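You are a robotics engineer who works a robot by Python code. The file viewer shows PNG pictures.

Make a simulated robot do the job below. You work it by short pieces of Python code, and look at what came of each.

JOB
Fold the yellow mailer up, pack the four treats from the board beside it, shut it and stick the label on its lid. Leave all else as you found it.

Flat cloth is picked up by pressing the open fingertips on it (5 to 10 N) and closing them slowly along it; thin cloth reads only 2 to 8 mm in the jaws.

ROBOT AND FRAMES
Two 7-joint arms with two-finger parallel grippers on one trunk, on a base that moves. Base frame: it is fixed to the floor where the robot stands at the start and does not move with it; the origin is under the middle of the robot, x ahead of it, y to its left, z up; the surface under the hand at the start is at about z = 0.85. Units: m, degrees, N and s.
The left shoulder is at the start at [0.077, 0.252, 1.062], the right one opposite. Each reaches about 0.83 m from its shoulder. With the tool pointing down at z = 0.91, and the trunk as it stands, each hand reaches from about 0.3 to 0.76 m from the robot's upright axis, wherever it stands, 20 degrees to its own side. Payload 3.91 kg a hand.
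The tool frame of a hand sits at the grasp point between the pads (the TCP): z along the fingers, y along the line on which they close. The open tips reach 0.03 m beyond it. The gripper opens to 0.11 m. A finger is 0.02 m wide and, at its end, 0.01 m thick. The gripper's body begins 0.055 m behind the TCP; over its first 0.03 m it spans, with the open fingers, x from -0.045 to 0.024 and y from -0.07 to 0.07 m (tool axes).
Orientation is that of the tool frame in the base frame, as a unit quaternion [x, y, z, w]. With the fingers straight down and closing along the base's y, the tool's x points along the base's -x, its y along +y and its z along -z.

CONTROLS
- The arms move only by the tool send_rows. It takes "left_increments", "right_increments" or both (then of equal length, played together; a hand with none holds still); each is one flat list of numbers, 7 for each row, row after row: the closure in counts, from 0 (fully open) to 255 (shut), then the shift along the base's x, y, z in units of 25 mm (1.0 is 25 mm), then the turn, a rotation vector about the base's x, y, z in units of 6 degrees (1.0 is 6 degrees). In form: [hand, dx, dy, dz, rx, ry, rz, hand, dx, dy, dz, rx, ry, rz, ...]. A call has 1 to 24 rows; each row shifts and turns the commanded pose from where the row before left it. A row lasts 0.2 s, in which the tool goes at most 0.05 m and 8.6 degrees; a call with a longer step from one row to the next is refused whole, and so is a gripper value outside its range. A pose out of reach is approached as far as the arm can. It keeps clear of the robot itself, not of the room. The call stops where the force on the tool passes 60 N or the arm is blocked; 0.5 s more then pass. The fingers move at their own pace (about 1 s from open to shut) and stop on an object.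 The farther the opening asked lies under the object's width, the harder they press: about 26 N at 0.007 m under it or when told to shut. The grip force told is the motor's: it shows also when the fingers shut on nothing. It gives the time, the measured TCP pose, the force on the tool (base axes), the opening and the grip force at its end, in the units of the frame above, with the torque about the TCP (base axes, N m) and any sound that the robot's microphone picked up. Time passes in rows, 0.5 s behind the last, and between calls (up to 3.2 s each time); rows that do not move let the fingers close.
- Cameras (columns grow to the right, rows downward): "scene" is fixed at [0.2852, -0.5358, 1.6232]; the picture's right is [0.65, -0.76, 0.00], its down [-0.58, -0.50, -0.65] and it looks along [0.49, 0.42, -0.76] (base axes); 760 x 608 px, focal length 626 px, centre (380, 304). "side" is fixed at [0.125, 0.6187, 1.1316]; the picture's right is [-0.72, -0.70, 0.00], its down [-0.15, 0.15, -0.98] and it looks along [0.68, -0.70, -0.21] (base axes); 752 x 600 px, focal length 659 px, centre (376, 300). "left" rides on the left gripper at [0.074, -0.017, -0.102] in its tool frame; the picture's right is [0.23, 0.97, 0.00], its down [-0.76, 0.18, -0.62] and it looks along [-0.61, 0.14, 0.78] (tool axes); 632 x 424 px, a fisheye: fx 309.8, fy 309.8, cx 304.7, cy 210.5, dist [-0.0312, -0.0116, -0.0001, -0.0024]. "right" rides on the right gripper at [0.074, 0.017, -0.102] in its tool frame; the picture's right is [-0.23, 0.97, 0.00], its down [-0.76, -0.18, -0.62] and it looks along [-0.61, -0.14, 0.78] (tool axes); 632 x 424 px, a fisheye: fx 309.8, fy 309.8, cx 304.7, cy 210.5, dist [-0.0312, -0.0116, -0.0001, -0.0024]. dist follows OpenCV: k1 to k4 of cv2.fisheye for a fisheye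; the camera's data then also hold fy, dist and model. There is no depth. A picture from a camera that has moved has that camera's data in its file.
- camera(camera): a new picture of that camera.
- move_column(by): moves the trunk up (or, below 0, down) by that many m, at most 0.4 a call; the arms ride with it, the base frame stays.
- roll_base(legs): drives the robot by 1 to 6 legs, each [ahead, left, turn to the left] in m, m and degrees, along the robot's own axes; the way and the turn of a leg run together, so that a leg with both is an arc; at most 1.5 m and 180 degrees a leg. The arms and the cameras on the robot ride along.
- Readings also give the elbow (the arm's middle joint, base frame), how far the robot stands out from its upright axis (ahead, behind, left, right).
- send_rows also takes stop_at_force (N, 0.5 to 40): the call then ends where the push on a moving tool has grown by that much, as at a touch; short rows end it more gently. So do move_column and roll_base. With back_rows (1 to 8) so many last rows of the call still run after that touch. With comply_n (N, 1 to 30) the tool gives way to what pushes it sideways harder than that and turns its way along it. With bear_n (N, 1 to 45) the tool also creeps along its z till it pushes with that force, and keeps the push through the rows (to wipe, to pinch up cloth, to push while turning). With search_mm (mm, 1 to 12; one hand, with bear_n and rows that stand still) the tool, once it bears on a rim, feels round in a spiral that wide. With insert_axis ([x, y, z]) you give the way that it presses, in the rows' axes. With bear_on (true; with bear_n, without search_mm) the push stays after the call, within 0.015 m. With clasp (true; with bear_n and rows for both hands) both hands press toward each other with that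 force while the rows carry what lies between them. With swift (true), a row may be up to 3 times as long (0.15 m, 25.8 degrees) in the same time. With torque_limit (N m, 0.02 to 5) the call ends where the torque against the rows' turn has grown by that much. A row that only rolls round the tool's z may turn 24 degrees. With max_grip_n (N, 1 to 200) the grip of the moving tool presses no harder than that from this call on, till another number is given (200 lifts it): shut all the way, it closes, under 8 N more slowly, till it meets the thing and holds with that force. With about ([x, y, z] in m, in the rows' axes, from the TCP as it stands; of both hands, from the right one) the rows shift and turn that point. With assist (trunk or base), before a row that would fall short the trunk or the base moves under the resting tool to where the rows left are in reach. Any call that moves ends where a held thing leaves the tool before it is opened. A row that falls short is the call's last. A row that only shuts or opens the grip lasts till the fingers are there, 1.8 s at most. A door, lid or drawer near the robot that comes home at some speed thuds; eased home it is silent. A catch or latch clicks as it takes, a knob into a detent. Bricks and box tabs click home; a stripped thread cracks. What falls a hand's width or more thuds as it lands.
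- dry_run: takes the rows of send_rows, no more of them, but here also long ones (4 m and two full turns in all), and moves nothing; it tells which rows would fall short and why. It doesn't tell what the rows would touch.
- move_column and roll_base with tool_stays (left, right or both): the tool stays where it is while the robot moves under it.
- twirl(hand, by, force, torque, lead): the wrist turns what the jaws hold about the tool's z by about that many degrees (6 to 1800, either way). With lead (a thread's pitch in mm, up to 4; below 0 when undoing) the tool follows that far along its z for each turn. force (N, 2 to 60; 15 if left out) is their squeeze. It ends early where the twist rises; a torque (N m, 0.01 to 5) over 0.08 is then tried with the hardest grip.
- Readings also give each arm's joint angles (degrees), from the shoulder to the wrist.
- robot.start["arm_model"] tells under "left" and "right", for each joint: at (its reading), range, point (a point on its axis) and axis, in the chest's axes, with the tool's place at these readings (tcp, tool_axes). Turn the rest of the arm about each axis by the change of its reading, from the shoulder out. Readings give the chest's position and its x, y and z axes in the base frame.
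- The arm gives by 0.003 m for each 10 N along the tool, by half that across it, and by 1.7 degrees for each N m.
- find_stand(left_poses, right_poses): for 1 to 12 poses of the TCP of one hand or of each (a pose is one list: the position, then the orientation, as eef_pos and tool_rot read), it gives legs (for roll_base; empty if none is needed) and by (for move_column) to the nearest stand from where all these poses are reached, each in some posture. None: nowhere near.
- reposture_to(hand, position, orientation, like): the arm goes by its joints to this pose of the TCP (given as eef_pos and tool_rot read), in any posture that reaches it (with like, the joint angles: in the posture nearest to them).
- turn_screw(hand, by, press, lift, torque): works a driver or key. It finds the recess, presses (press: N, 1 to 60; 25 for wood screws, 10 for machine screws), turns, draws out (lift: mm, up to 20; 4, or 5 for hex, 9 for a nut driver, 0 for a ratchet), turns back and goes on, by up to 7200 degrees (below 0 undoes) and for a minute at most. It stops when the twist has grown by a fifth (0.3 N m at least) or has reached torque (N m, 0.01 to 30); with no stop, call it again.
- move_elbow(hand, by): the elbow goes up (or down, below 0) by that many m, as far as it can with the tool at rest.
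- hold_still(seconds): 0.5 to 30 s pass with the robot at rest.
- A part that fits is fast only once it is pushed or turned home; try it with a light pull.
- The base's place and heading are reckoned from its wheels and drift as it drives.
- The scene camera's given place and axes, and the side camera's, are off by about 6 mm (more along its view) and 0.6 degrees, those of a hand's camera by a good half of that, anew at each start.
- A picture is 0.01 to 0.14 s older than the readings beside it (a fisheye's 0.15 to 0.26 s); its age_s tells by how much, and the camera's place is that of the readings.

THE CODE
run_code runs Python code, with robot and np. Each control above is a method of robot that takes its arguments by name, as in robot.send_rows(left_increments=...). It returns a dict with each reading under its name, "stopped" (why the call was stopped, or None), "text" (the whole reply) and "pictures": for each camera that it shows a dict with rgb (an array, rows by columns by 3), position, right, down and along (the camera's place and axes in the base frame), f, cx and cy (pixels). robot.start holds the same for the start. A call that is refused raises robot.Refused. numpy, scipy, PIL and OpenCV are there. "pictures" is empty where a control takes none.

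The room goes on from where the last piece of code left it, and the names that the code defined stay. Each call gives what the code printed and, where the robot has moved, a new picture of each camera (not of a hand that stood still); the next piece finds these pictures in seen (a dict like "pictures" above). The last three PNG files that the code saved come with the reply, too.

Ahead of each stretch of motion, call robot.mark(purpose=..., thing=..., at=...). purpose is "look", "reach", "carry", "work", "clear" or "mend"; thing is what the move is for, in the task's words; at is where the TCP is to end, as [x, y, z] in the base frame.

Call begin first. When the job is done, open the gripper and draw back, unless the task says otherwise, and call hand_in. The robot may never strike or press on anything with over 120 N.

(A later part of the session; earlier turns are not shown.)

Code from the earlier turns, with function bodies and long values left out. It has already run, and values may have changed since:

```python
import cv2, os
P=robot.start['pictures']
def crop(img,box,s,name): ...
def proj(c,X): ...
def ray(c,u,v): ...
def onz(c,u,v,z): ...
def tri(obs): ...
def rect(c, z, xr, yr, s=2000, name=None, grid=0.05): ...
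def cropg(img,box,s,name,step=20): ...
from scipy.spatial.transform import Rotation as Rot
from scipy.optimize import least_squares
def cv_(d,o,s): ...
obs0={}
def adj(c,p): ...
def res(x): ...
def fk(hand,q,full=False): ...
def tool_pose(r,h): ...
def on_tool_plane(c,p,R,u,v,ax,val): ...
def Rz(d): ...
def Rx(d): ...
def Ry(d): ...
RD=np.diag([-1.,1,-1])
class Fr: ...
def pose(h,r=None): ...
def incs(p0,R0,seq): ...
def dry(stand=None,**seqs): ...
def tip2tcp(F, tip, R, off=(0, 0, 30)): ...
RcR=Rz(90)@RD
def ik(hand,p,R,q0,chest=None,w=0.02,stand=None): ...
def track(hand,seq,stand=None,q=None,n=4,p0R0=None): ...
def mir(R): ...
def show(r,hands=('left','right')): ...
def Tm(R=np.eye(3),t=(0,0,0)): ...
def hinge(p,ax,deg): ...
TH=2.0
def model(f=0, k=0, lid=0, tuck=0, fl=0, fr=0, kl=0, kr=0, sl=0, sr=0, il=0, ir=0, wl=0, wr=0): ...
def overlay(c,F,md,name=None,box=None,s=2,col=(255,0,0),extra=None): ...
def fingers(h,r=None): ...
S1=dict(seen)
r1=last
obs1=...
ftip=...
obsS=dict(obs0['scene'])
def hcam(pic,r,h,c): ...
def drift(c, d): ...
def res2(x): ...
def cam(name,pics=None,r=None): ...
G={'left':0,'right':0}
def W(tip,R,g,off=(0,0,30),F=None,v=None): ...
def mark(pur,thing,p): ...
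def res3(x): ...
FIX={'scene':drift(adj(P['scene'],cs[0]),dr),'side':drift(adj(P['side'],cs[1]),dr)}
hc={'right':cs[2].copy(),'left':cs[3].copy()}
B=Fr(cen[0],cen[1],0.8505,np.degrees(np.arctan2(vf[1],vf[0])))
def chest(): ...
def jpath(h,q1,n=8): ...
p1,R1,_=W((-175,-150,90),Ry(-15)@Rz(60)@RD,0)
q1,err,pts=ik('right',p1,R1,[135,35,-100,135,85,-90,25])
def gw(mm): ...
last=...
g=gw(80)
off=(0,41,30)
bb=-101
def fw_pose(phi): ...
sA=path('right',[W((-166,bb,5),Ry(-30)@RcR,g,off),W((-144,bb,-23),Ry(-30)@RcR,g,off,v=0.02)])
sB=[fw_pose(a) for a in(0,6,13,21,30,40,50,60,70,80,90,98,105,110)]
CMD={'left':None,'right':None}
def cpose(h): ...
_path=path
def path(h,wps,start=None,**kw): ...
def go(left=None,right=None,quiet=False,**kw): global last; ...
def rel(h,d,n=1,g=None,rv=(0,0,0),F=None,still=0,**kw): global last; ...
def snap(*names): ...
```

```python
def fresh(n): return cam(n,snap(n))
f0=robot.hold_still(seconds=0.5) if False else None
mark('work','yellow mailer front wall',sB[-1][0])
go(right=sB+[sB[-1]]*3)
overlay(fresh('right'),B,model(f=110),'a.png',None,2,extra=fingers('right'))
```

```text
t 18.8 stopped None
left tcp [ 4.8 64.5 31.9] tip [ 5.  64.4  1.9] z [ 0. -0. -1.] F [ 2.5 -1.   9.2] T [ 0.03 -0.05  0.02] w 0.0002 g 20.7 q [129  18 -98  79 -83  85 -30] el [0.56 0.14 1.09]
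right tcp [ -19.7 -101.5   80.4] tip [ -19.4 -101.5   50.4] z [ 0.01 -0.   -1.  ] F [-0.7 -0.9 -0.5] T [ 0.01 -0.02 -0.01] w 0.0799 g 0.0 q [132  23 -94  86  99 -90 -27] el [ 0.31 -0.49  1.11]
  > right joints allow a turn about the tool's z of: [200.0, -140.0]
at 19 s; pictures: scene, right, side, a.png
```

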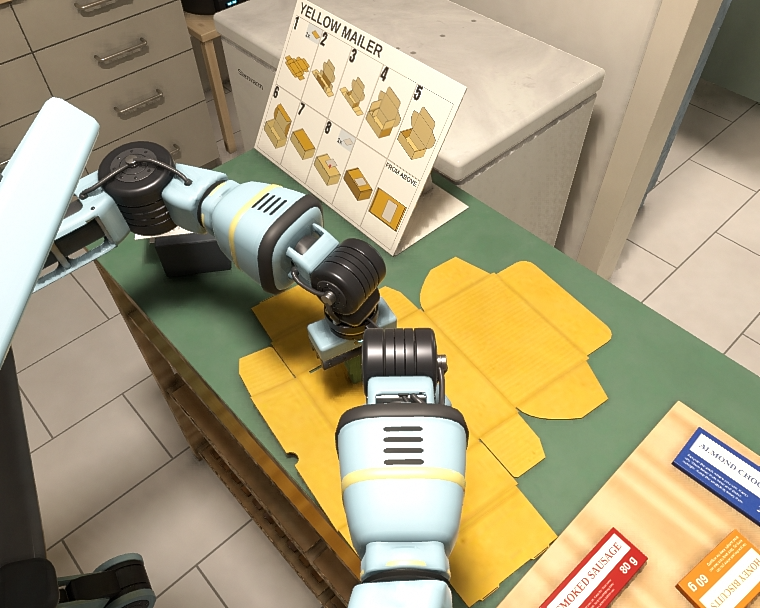

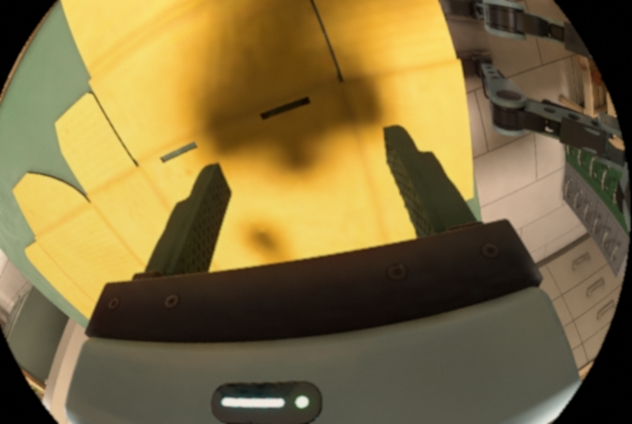

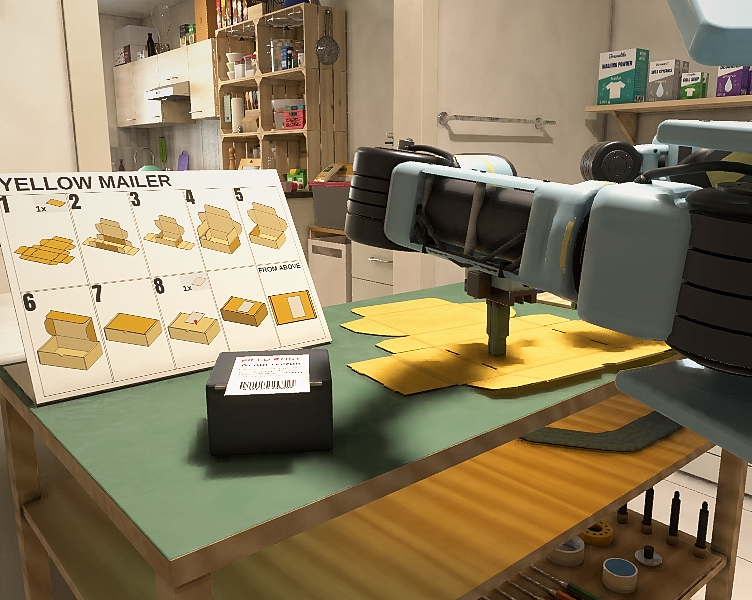

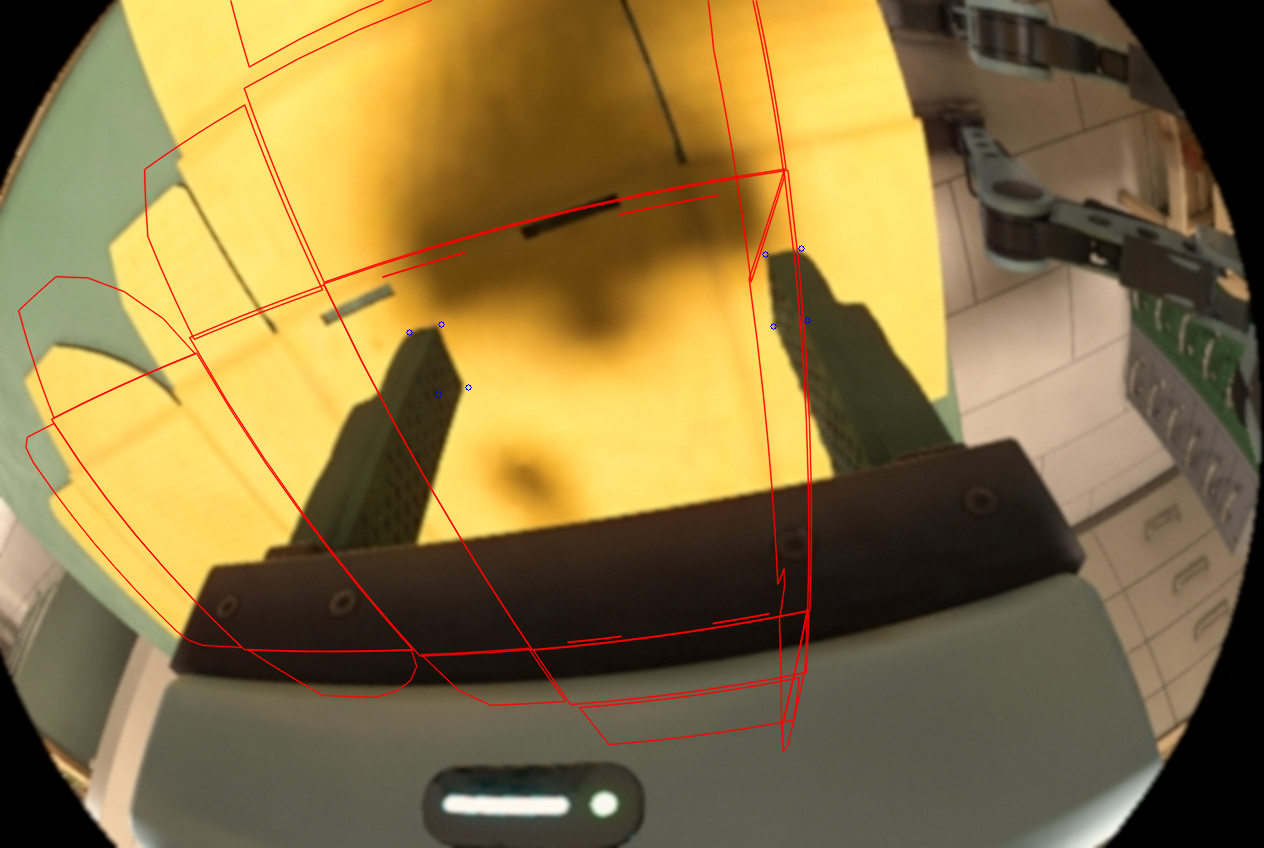

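```python
def yel(img):
    f=img.astype(float);r,g_,b=f[...,0],f[...,1],f[...,2]
    return (r>70)&(g_>0.55*r)&(g_<1.02*r)&(b<0.62*g_)
def grn(img):
    f=img.astype(float);r,g_,b=f[...,0],f[...,1],f[...,2]
    return (g_>1.08*r)&(g_>1.1*b)&(g_>45)
def sil(c,F,md,ss=2):
    H,Wd=c['rgb'].shape[:2];m=np.zeros((H*ss,Wd*ss),np.uint8)
    for n,poly in md.items():
        if n.startswith('slot'):continue
        pts=np.concatenate([np.linspace(poly[i],poly[(i+1)%len(poly)],6 if c.get('model') else 2)[:-1] for i in range(len(poly))])
        uv=(proj(c,F.p(pts))+.5)*ss-.5
        cv2.fillPoly(m,[np.round(uv*16).astype(np.int32)],255,cv2.LINE_8,4)
    return cv2.resize(m,(Wd,H),interpolation=cv2.INTER_AREA)/255.
def vfit(obs,F0,ang,free,posefree=True,full=False):
    # obs: (camera, panel, vertex index, u, v)
    def un(x):
        F=Fr(F0.o[0]+x[0]/1000,F0.o[1]+x[1]/1000,F0.o[2],F0.yaw+x[2]) if posefree else F0
        a=dict(ang);a.update({k:x[3+i] for i,k in enumerate(free)});return F,a
    def r(x):
        F,a=un(x);md=model(**a)
        return np.r_[np.concatenate([proj(c,F.p(md[n][i]))[0]-(u,v) for c,n,i,u,v in obs]),x[:3]*0.01]
    s=least_squares(r,np.r_[0,0,0,[ang.get(k,0) for k in free]],loss='soft_l1',x_scale=1.0,diff_step=None)
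    F,a=un(s.x);print('pose',np.round(F.o,4),round(F.yaw,2),{k:round(float(v),1) for k,v in a.items()},'res',np.round(r(s.x)[:-3],1));return F,a
def model(f=0,k=0,lid=0,tuck=0,fl=0,fr=0,kl=0,kr=0,sl=0,sr=0,il=0,ir=0,wl=0,wr=0):
    h=1.0;out={}
    def add(n,T,poly): out[n]=np.array([[a,b,TH,1] for a,b in poly])@T[:3].T
    I=np.eye(4)
    add('base',I,[(-78.5,-116.5),(78.5,-116.5),(78.5,116.5),(-78.5,116.5)])
    Tf=hinge((-78.5,0,h),(0,1,0),f);add('front',Tf,[(-78.5,-116),(-151.5,-116),(-151.5,-11),(-141,-5),(-141,5),(-151.5,11),(-151.5,116),(-78.5,116)])
    Tk=hinge((78.5,0,h),(0,-1,0),k);add('back',Tk,[(78.5,-116),(152,-116),(152,116),(78.5,116)])
    Tl=Tk@hinge((153.5,0,h),(0,-1,0),lid);add('lid',Tl,[(153.5,-109),(302,-109),(302,109),(153.5,109)])
    Tt=Tl@hinge((302,0,h),(0,-1,0),tuck);add('tuck',Tt,[(302,-104),(350,-103),(363,-97),(368,-85),(368,85),(363,97),(350,103),(302,104)])
    for s,n,fe,ke,sw,iw,w in((1,'L',fl,kl,sl,il,wl),(-1,'R',fr,kr,sr,ir,wr)):
        add('fe'+n,Tf@hinge((0,s*114.5,h),(s,0,0),fe),[(-80,s*114.5),(-80,s*188),(-134,s*188),(-147,s*163),(-150,s*114.5)])
        add('ke'+n,Tk@hinge((0,s*114.5,h),(s,0,0),ke),[(80,s*114.5),(80,s*188),(134,s*188),(147,s*163),(150,s*114.5)])
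        Ts=hinge((0,s*117,h),(s,0,0),sw);add('side'+n,Ts,[(-78,s*117),(-78,s*193),(77.5,s*193),(77.5,s*117)])
        T1=Ts@hinge((0,s*193,h),(s,0,0),iw/2);T2=T1@hinge((0,s*199,h),(s,0,0),iw/2)
        add('inner'+n,T2,[(-74,s*199),(-71,s*273.6),(71,s*273.6),(74,s*199)])
        add('wing'+n,Tl@hinge((0,s*109,h),(s,0,0),w),[(154,s*109),(161,s*129),(176,s*148),(196,s*163),(220,s*173.7),(271.5,s*173.7),(298,s*109)])
        for j,(a0,a1) in enumerate(((-56,-25),(25,56))): add('slot%s%d'%(n,j),I,[(a0,s*112),(a1,s*112)])
    return out
Sc=cam('scene');Sd=cam('side')
ob=[(Sc,'innerL',1,251,305),(Sc,'wingL',5,456,257),(Sc,'wingR',5,607.5,398),(Sc,'innerR',2,556.5,537),(Sc,'innerR',1,467,603.5),(Sc,'keR',2,545,457),(Sc,'feL',2,239,360),(Sc,'front',5,286,452),(Sd,'innerL',2,346,365),(Sd,'wingL',5,340,325)]
B,ang=vfit(ob,B,dict(f=5),['f'])
overlay(Sc,B,model(**ang),'a.png',(220,240,640,608),3)
overlay(Sd,B,model(**ang),'b.png',(330,270,700,410),4)
overlay(fresh('left'),B,model(**ang),'c.png',None,2)
```

```text
pose [ 0.6243 -0.2191  0.8505] -13.53 {'f': 6.7} res [ 0.4  2.2 -0.6 -0.4  0.2  0.9 -0.2 -0.9  0.1  2.8 -0.3 -0.2  0.3 -1.4
 -0.   0.8 -0.6 -0.6 -0.9 -0.2]
at 19 s; pictures: a.png, b.png, c.png
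```

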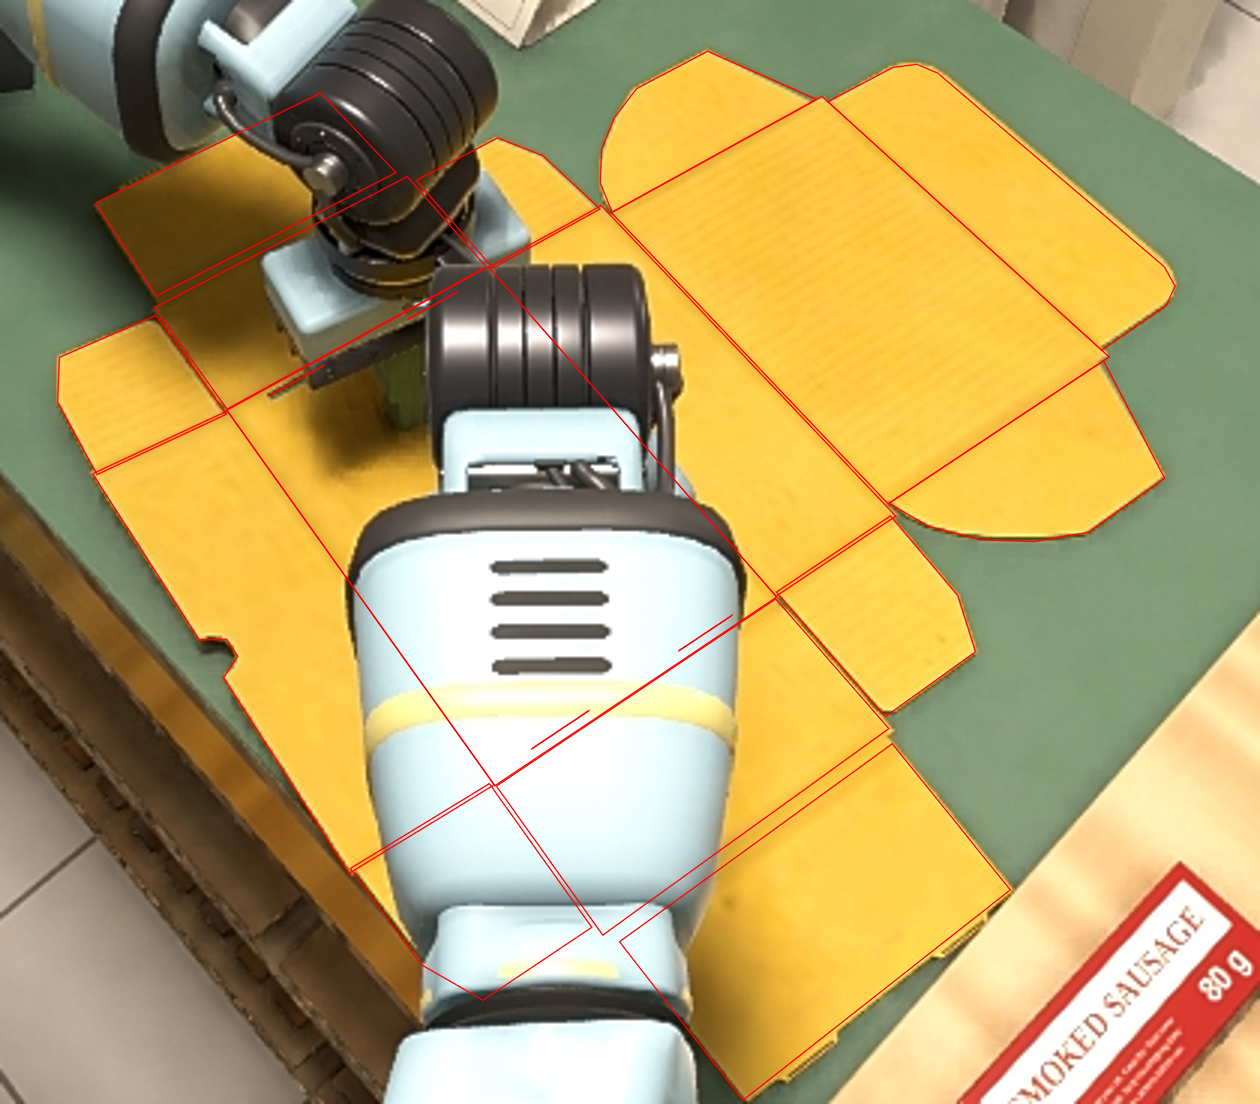

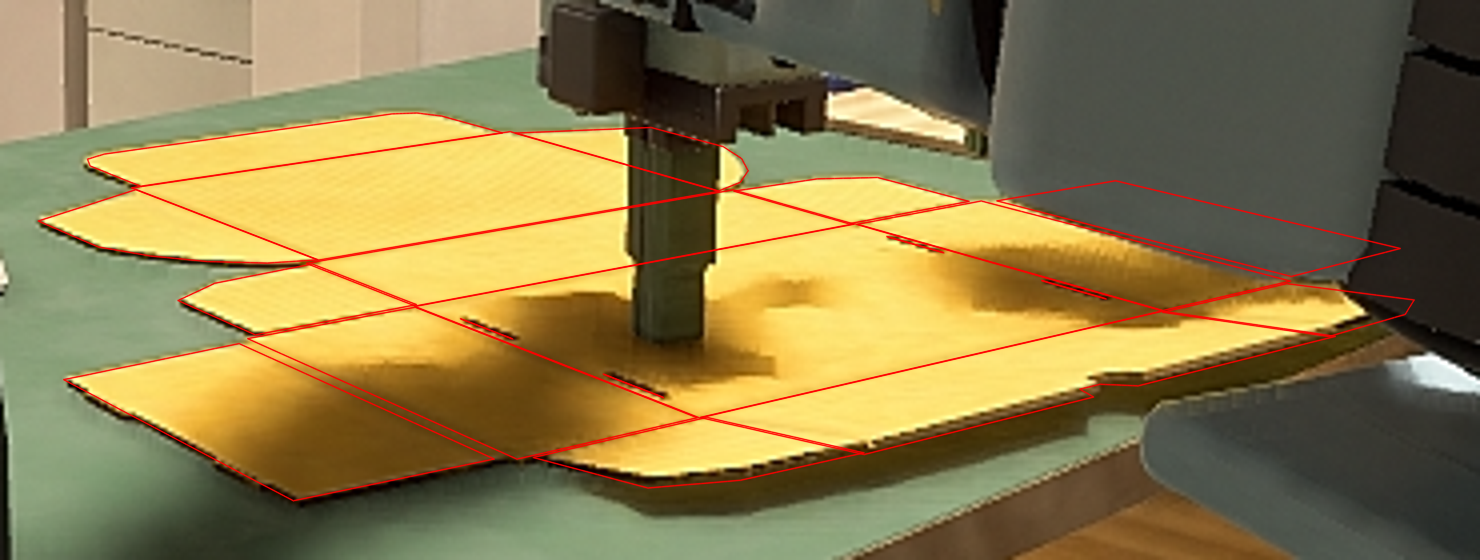

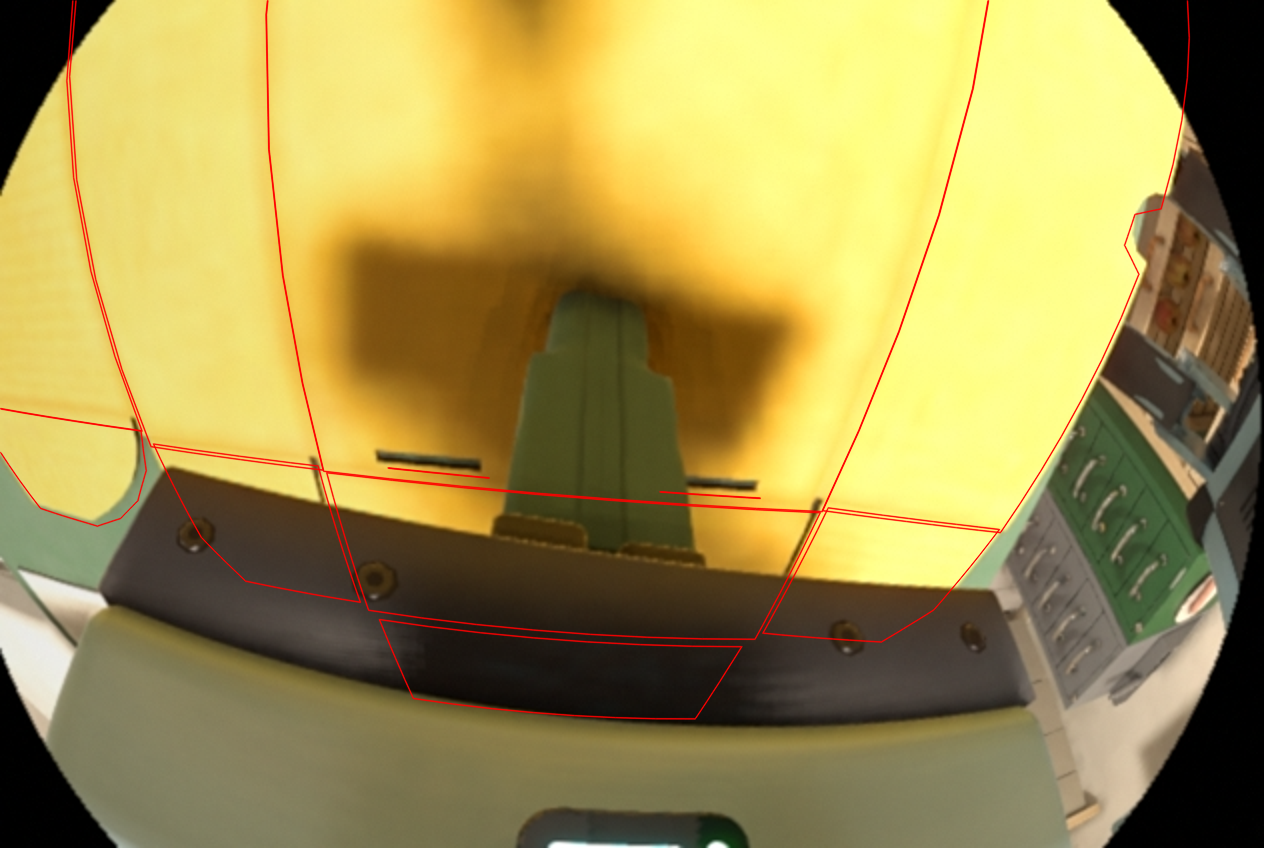

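```python
B0=Fr(0.61040359,-0.21777302,0.8505,-20.4657)
TE=[B0.p(-168.2,57.7,0),B0.p(-92.6,-203.5,0)]
def edge_a(F,b):
    e0,e1=F.inv(TE[0]),F.inv(TE[1]);return e0[0]+(e1[0]-e0[0])*(b-e0[1])/(e1[1]-e0[1])
B2=Fr(0.600,-0.218,0.8505,-18)
print([round(edge_a(F,b),1) for F in(B,B2) for b in(-90,-273,0)])
CMD['left']=None
sl=path('left',[W((12,62,14),RcR,200),W((40,50,12),RcR,0),W((42,50,5),RcR,0)],v=0.01)
sr=path('right',[W((-150,-97,55),Ry(-25)@RcR,g,off,F=B2),W((-180,-97,15),Ry(-40)@RcR,g,off,F=B2)])
print(len(sl),len(sr),dry(left=sl+[sl[-1]]*(max(0,len(sr)-len(sl))),right=sr+[sr[-1]]*(max(0,len(sl)-len(sr)))))
mark('mend','yellow mailer',sl[-1][0])
go(left=sl,right=sr)
```

```text
[np.float64(-147.0), np.float64(-117.3), np.float64(-161.6), np.float64(-117.2), np.float64(-72.7), np.float64(-139.1)]
7 7 right hand would fall short: row 7 (row 7: joint 4 at its end (1 is at the shoulder); short by 0.005 m and 1.0 degrees; the last pose is in reach with the trunk moved by 0.05 m; with assist the robot looks for a place from which the rows are in reach)
t 20.8 stopped None
left tcp [40.1 51.6 32.1] tip [40.1 51.6  2.1] z [-0.  0. -1.] F [-1.7  1.1  2.5] T [ 0.06 -0.17  0.05] w 0.1095 g 0.0 q [128  11 -97  63 -82  87 -31] el [0.56 0.1  1.09]
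right tcp [-194.3  -89.4   66. ] tip [-175.5  -90.9   42.7] z [ 0.63 -0.05 -0.78] F [ 0.2  0.  -0.3] T [-0.01  0.03  0.02] w 0.0799 g 0.1 q [ 139   31 -103  144   58  -90   23] el [ 0.27 -0.52  1.14]
  > right hand out of reach, approached as far as the arm can: row 7 (row 7: joint 4 at its end (1 is at the shoulder); short by 0.005 m and 1.0 degrees)
  > left joints allow a turn about the tool's z of: [140.0, -200.0]
  > right joints allow a turn about the tool's z of: [170.0, -210.0]
at 21 s; pictures: scene, right, left, side
```

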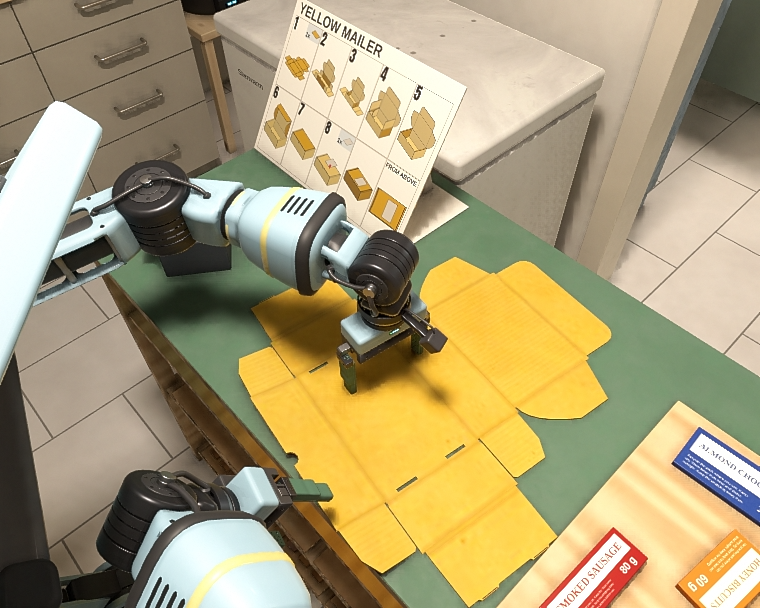

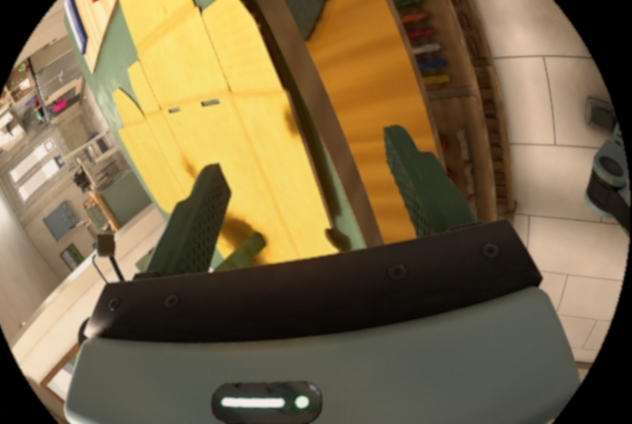

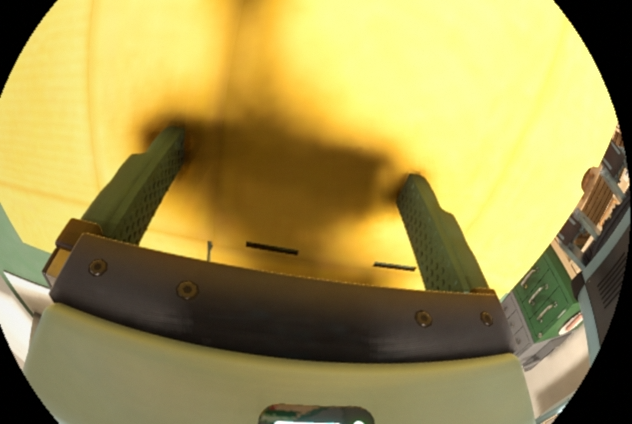

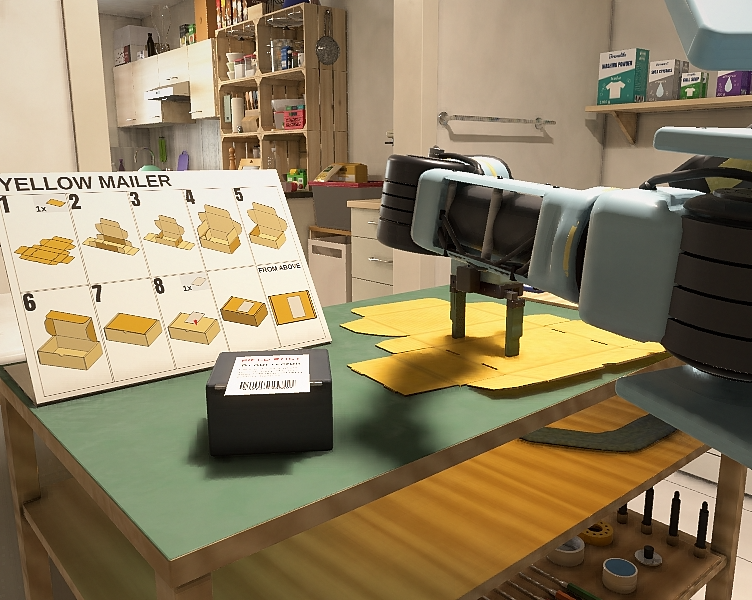

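```python
d=B.R.T@(B2.p(40,51.6,0)-B.p(40,51.6,0))*1000;print(d)
mark('mend','yellow mailer',B2.p(40,51.6,32))
row=[0.]+[float(v) for v in B.R@d/25/4]+[0,0,float((B2.yaw-B.yaw)/6/4)]
last=robot.send_rows(left_increments=[0.]*7*2+row*4+[0.]*7,bear_n=14,bear_on=True);CMD['left']=None;show(last)
Sc=fresh('scene');overlay(Sc,B2,model(f=9),'a.png',(220,240,640,608),3)
overlay(fresh('right'),B2,model(f=9),'b.png',(80,0,500,300),3,extra=fingers('right'))
overlay(fresh('left'),B2,model(f=9),'c.png',None,2,extra=fingers('left'))
```

```text
[-20.01924316  -7.86220432   0.        ]
t 22.4 stopped None
left tcp [21.7 42.  32.8] tip [21.7 41.9  2.8] z [ 0. -0. -1.] F [ 4.4  3.4 12.7] T [0.06 0.25 0.  ] w 0.1098 g 0.1 q [128  12 -97  68 -83  87 -31] el [0.55 0.11 1.09]
right tcp [-194.6  -89.2   65.9] tip [-175.7  -90.7   42.6] z [ 0.63 -0.05 -0.78] F [0.6 0.  0.6] T [-0.03 -0.01 -0.04] w 0.0799 g 0.0 q [ 139   31 -103  144   58  -90   23] el [ 0.27 -0.52  1.14]
  > left joints allow a turn about the tool's z of: [140.0, -200.0]
at 22 s; pictures: scene, left, side, a.png, b.png, c.png
```

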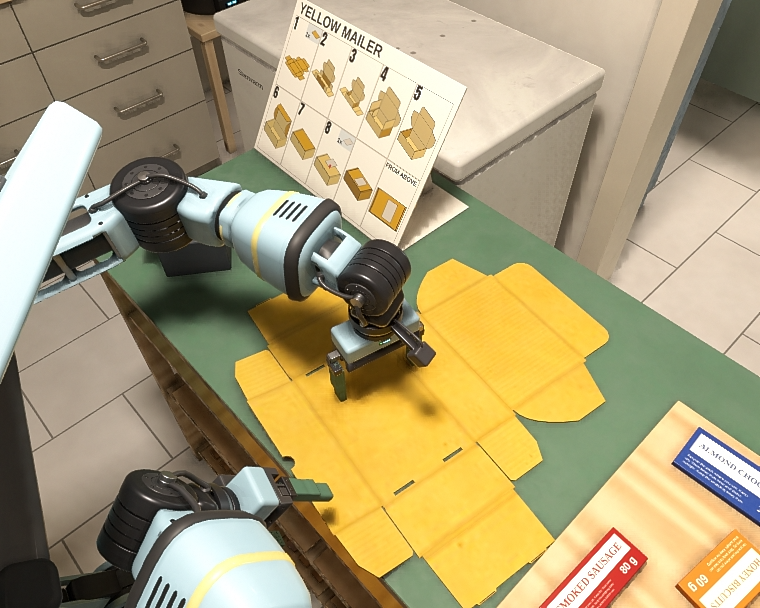

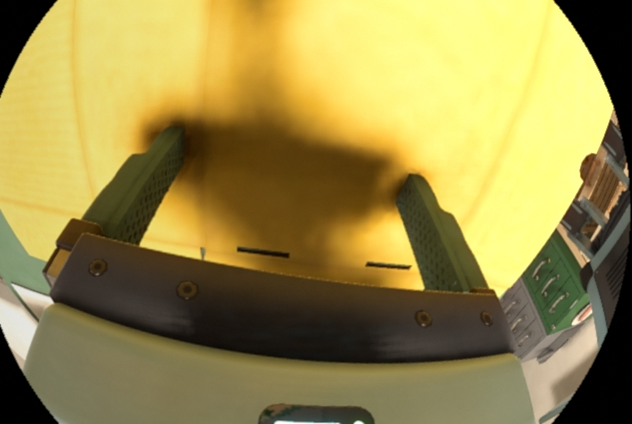

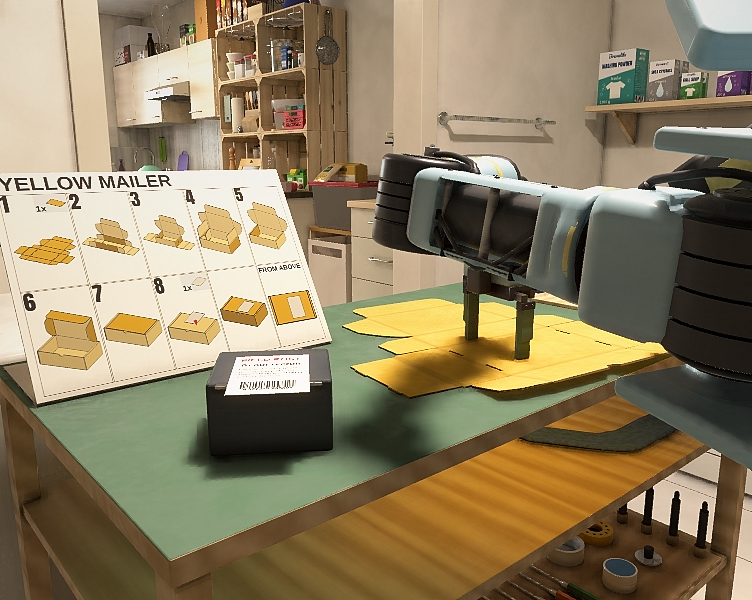

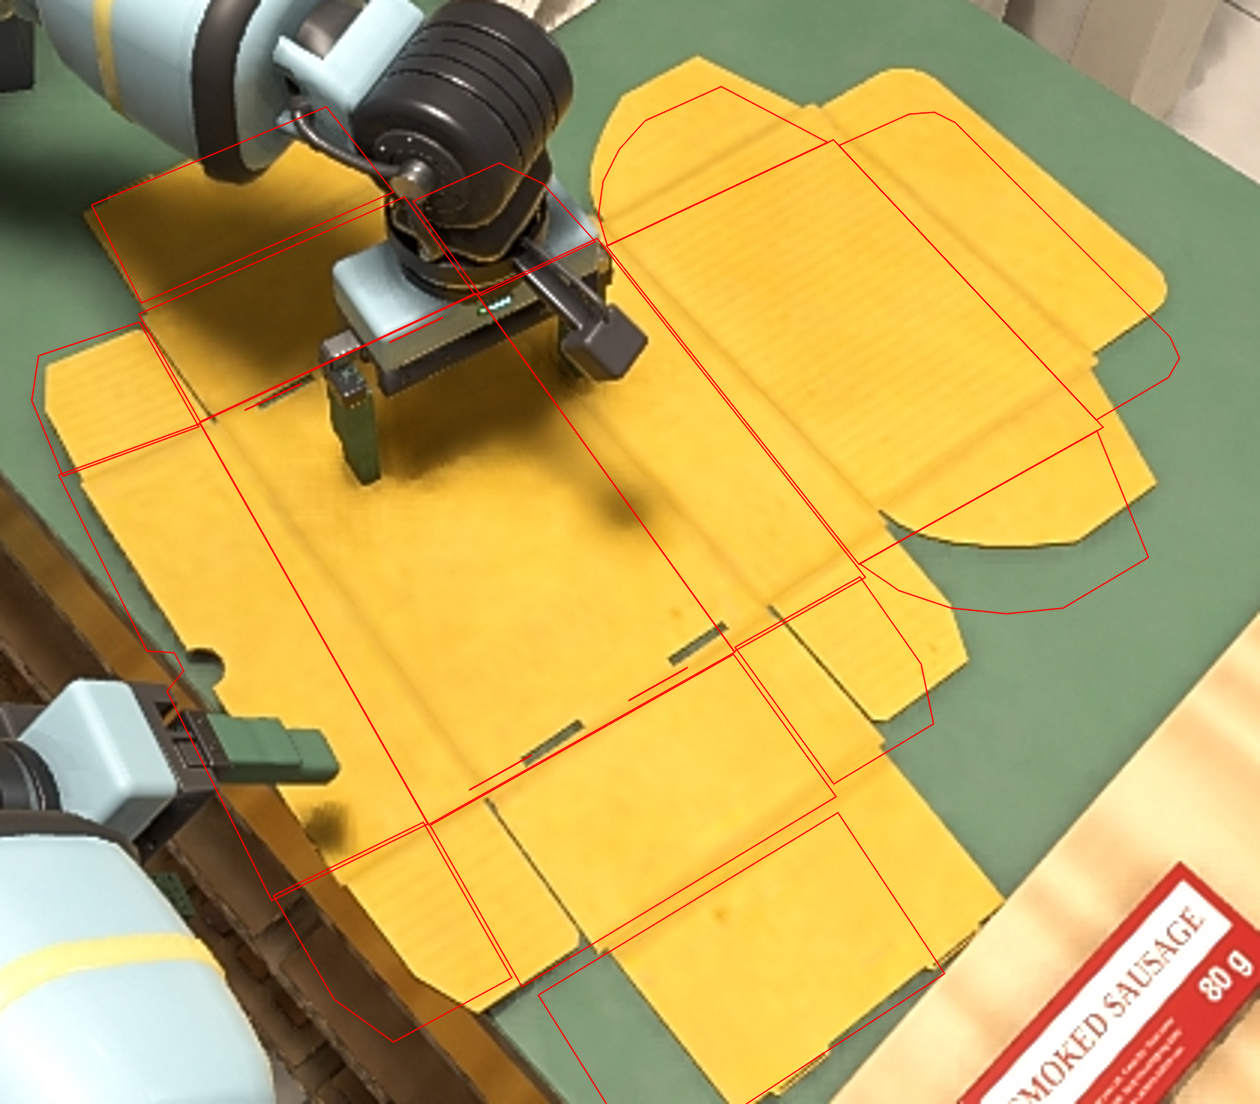

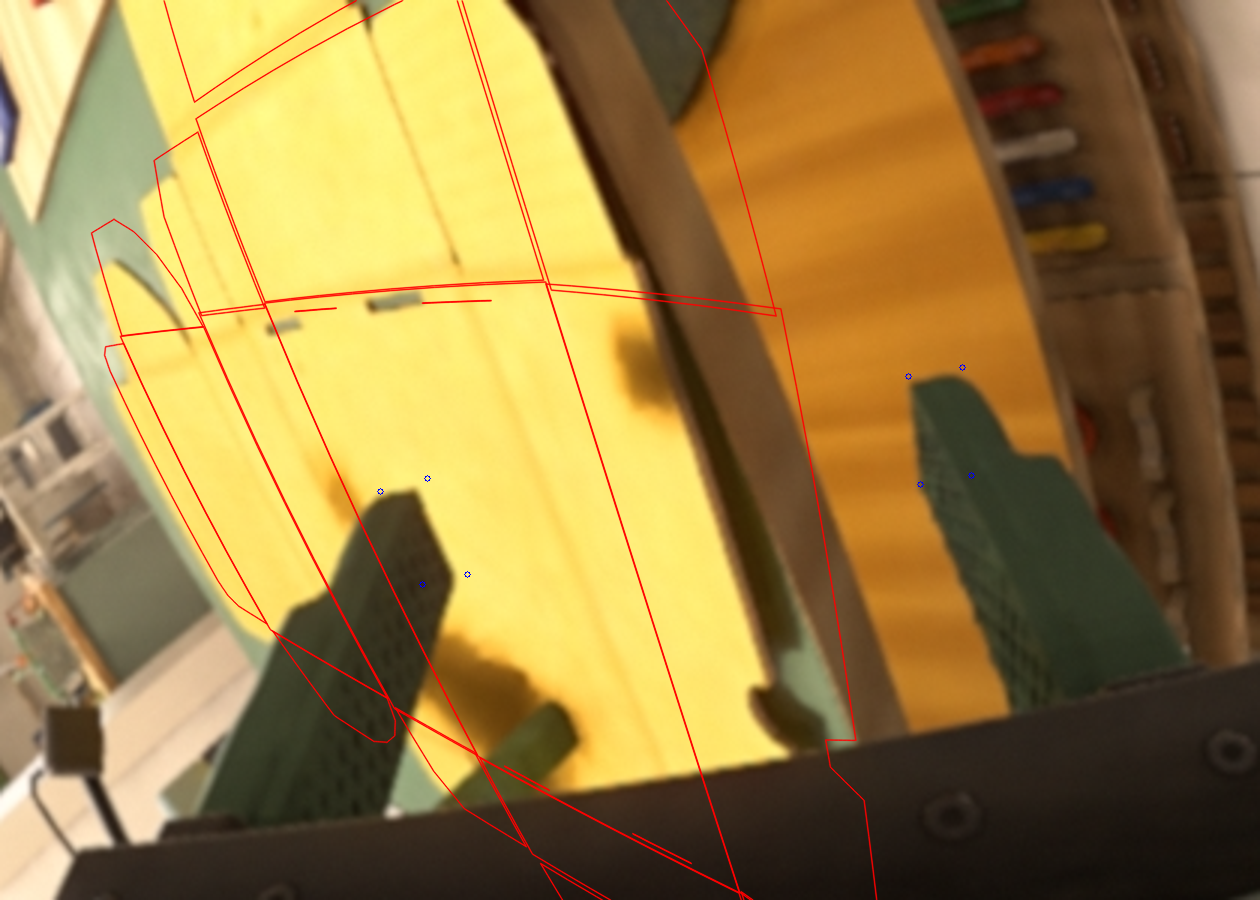

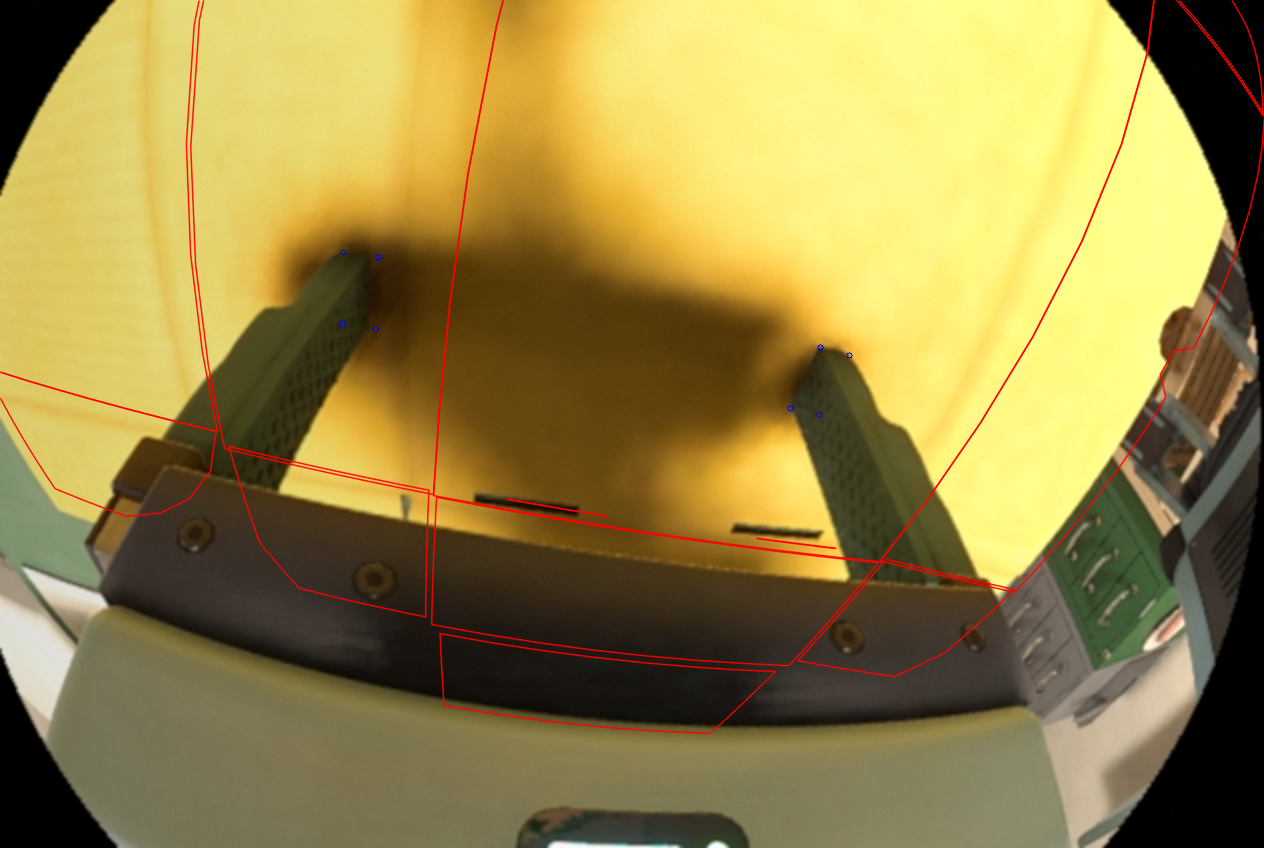

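```python
def picks(d,o,s): return [(n,i,o[0]+u/s-.5,o[1]+v/s-.5) for n,i,u,v in d]
DS=[] # datasets: dict(F,ang,free,views=[(name,rawcam,reading,picks)])
n2v=dict(A=('innerL',1),B=('innerL',2),C=('base',3),D=('base',2),E=('base',1),F=('base',0),LF0=('slotL0',0),LF1=('slotL0',1),LB0=('slotL1',0),LB1=('slotL1',1),RF0=('slotR0',0),RF1=('slotR0',1),RB0=('slotR1',0),RB1=('slotR1',1),lfe0=('feL',2),lfe1=('feL',3),rfe0=('feR',2),rfe1=('feR',3),FWL=('front',6),FWR=('front',1),nL=('front',5),nR=('front',2),RIB=('innerR',2),RIF=('innerR',1),lwt=('wingL',5),rwt=('wingR',5),lbe0=('keL',2),lbe1=('keL',3),rbe0=('keR',2),rbe1=('keR',3))
def conv(o): return [(*n2v[k],*uv) for k,uv in o.items() if k in n2v]
DS.append(dict(F=B0,ang={},free=[],views=[('scene',None,None,conv(obsS)),('side',None,None,conv(obs0['side'])),('left',S1['left'],r1,conv(obs1['left'])),('right',S1['right'],r1,conv(obs1['right']))]))
raw=snap('left','right')
DS.append(dict(F=B,ang=dict(f=9),free=['f'],views=[
('scene',None,None,picks([('innerL',1,85,214),('wingL',5,697,57),('wingR',5,1156,483),('innerR',2,1004,903),('feL',2,47,367),('feL',3,45,412),('front',6,82,484),('keR',2,968,661),('keR',3,952,604),('feR',2,480,1011),('feR',3,415,976),('slotR0',0,524,762),('slotR0',1,582,724),('slotR1',0,670,663),('slotR1',1,727,625),('base',0,485,798),('base',1,768,604),('front',5,187,651),('front',2,213,691)],(220,240),3)),
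('right',raw['right'],last,picks([('slotR0',0,420,299),('slotR0',1,367,305),('slotR1',0,299,324),('slotR1',1,267,331),('base',0,459,268),('front',1,634,260),('front',2,770,682)],(80,0),3)),
('left',raw['left'],last,picks([('slotL0',0,822,535),('slotL0',1,734,528),('slotL1',0,578,511),('slotL1',1,475,498),('base',2,404,494)],(0,0),2))]))
FIX0={k:dict(v) for k,v in FIX.items()}
TIPS=[] # (camera name, world point, u, v)
def calib(verbose=True):
    global FIX,hc
    def un(x):
        fx={'scene':adj(FIX0['scene'],x[0:6]),'side':adj(FIX0['side'],x[6:12])};h={'right':x[12:18],'left':x[18:24]};j=26;out=[]
        for d in DS:
            F=Fr(d['F'].o[0]+x[j],d['F'].o[1]+x[j+1],d['F'].o[2],d['F'].yaw+np.degrees(x[j+2]));j+=3
            a=dict(d['ang'])
            for k in d['free']: a[k]=a.get(k,0)+np.degrees(x[j]);j+=1
            out.append((F,a))
        return fx,h,out
    def r(x):
        fx,h,out=un(x);rr=[(x[24]-.057)/.002,(x[25]-.03)/.001]
        for i in range(4):
            sp,sr=(0.004,0.3) if i<2 else (0.0025,0.22);rr+=list(x[6*i:6*i+3]/sp)+list(x[6*i+3:6*i+6]/np.radians(sr))
        for hh in('left','right'):
            p,R=tool_pose(robot.start,hh);c=hcam(P[hh],robot.start,hh,h[hh])
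            for (fx_,sy),uv in ftip[hh]: rr+=list((proj(c,p+R@[fx_,sy*x[24],x[25]])[0]-uv)/1.0)
        for n,X,u,v in TIPS: rr+=list((proj(fx[n],X)[0]-(u,v))/0.6)
        for d,(F,a) in zip(DS,out):
            md=model(**a)
            for n,pic,rd,pk in d['views']:
                c=fx[n] if n in fx else hcam(pic,rd,n,h[n])
                rr+=list(((proj(c,F.p(np.array([md[q][i] for q,i,_,_ in pk])))-np.array([p[2:] for p in pk]))/(0.6 if n in fx else 1.0)).ravel())
        return np.array(rr)
    x0=np.r_[np.zeros(12),hc['right'],hc['left'],.057,.03,np.zeros(sum(3+len(d['free']) for d in DS))]
    s=least_squares(r,x0,loss='soft_l1',x_scale=0.001);FIX,hc,out=un(s.x)
    for d,(F,a) in zip(DS,out): d['F'],d['ang']=F,a
    if verbose:
        print('rms',np.sqrt(np.mean(r(s.x)**2)).round(2),'finger',s.x[24:26].round(4));print(np.round(s.x[:24].reshape(4,6)*[1e3,1e3,1e3,57.3,57.3,57.3],2))
        for F,a in out[-2:]: print(F.o.round(4),round(F.yaw,2),{k:round(float(v),1) for k,v in a.items()})
    return out[-1]
B,ang=calib()
print([round(edge_a(B,b),1) for b in(-110,-90)],model(**ang)['front'][1])
pL,RL=pose('left');ex=np.array([pL+RL@[x_,s_*yy,.03] for s_ in(1,-1) for x_ in(-.01,.01) for yy in(.057,.066)])
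overlay(fresh('scene'),B,model(**ang),'a.png',(300,330,440,420),9,extra=ex)
overlay(fresh('side'),B,model(**ang),'b.png',(440,290,600,410),9,extra=ex)
overlay(fresh('right'),B,model(**ang),'c.png',(80,0,500,300),3,extra=np.array([B.p(edge_a(B,b),b,0) for b in range(-180,0,20)]))
```

```text
rms 2.87 finger [0.0559 0.0281]
[[ 2.45 -1.51  0.73  0.01  0.08 -0.1 ]
 [ 2.99 -0.59  0.16  0.01 -0.01 -0.09]
 [-4.41  0.64  0.36 -0.06  0.1   0.37]
 [-0.22  4.91  3.86 -0.02 -0.33  0.16]]
[ 0.6125 -0.2191  0.8505] -20.5 {}
[ 0.6188 -0.2219  0.8505] -13.16 {'f': 9.9}
[np.float64(-139.0), np.float64(-142.1)] [-150.2393619  -116.           14.54488665]
at 22 s; pictures: a.png, b.png, c.png
```

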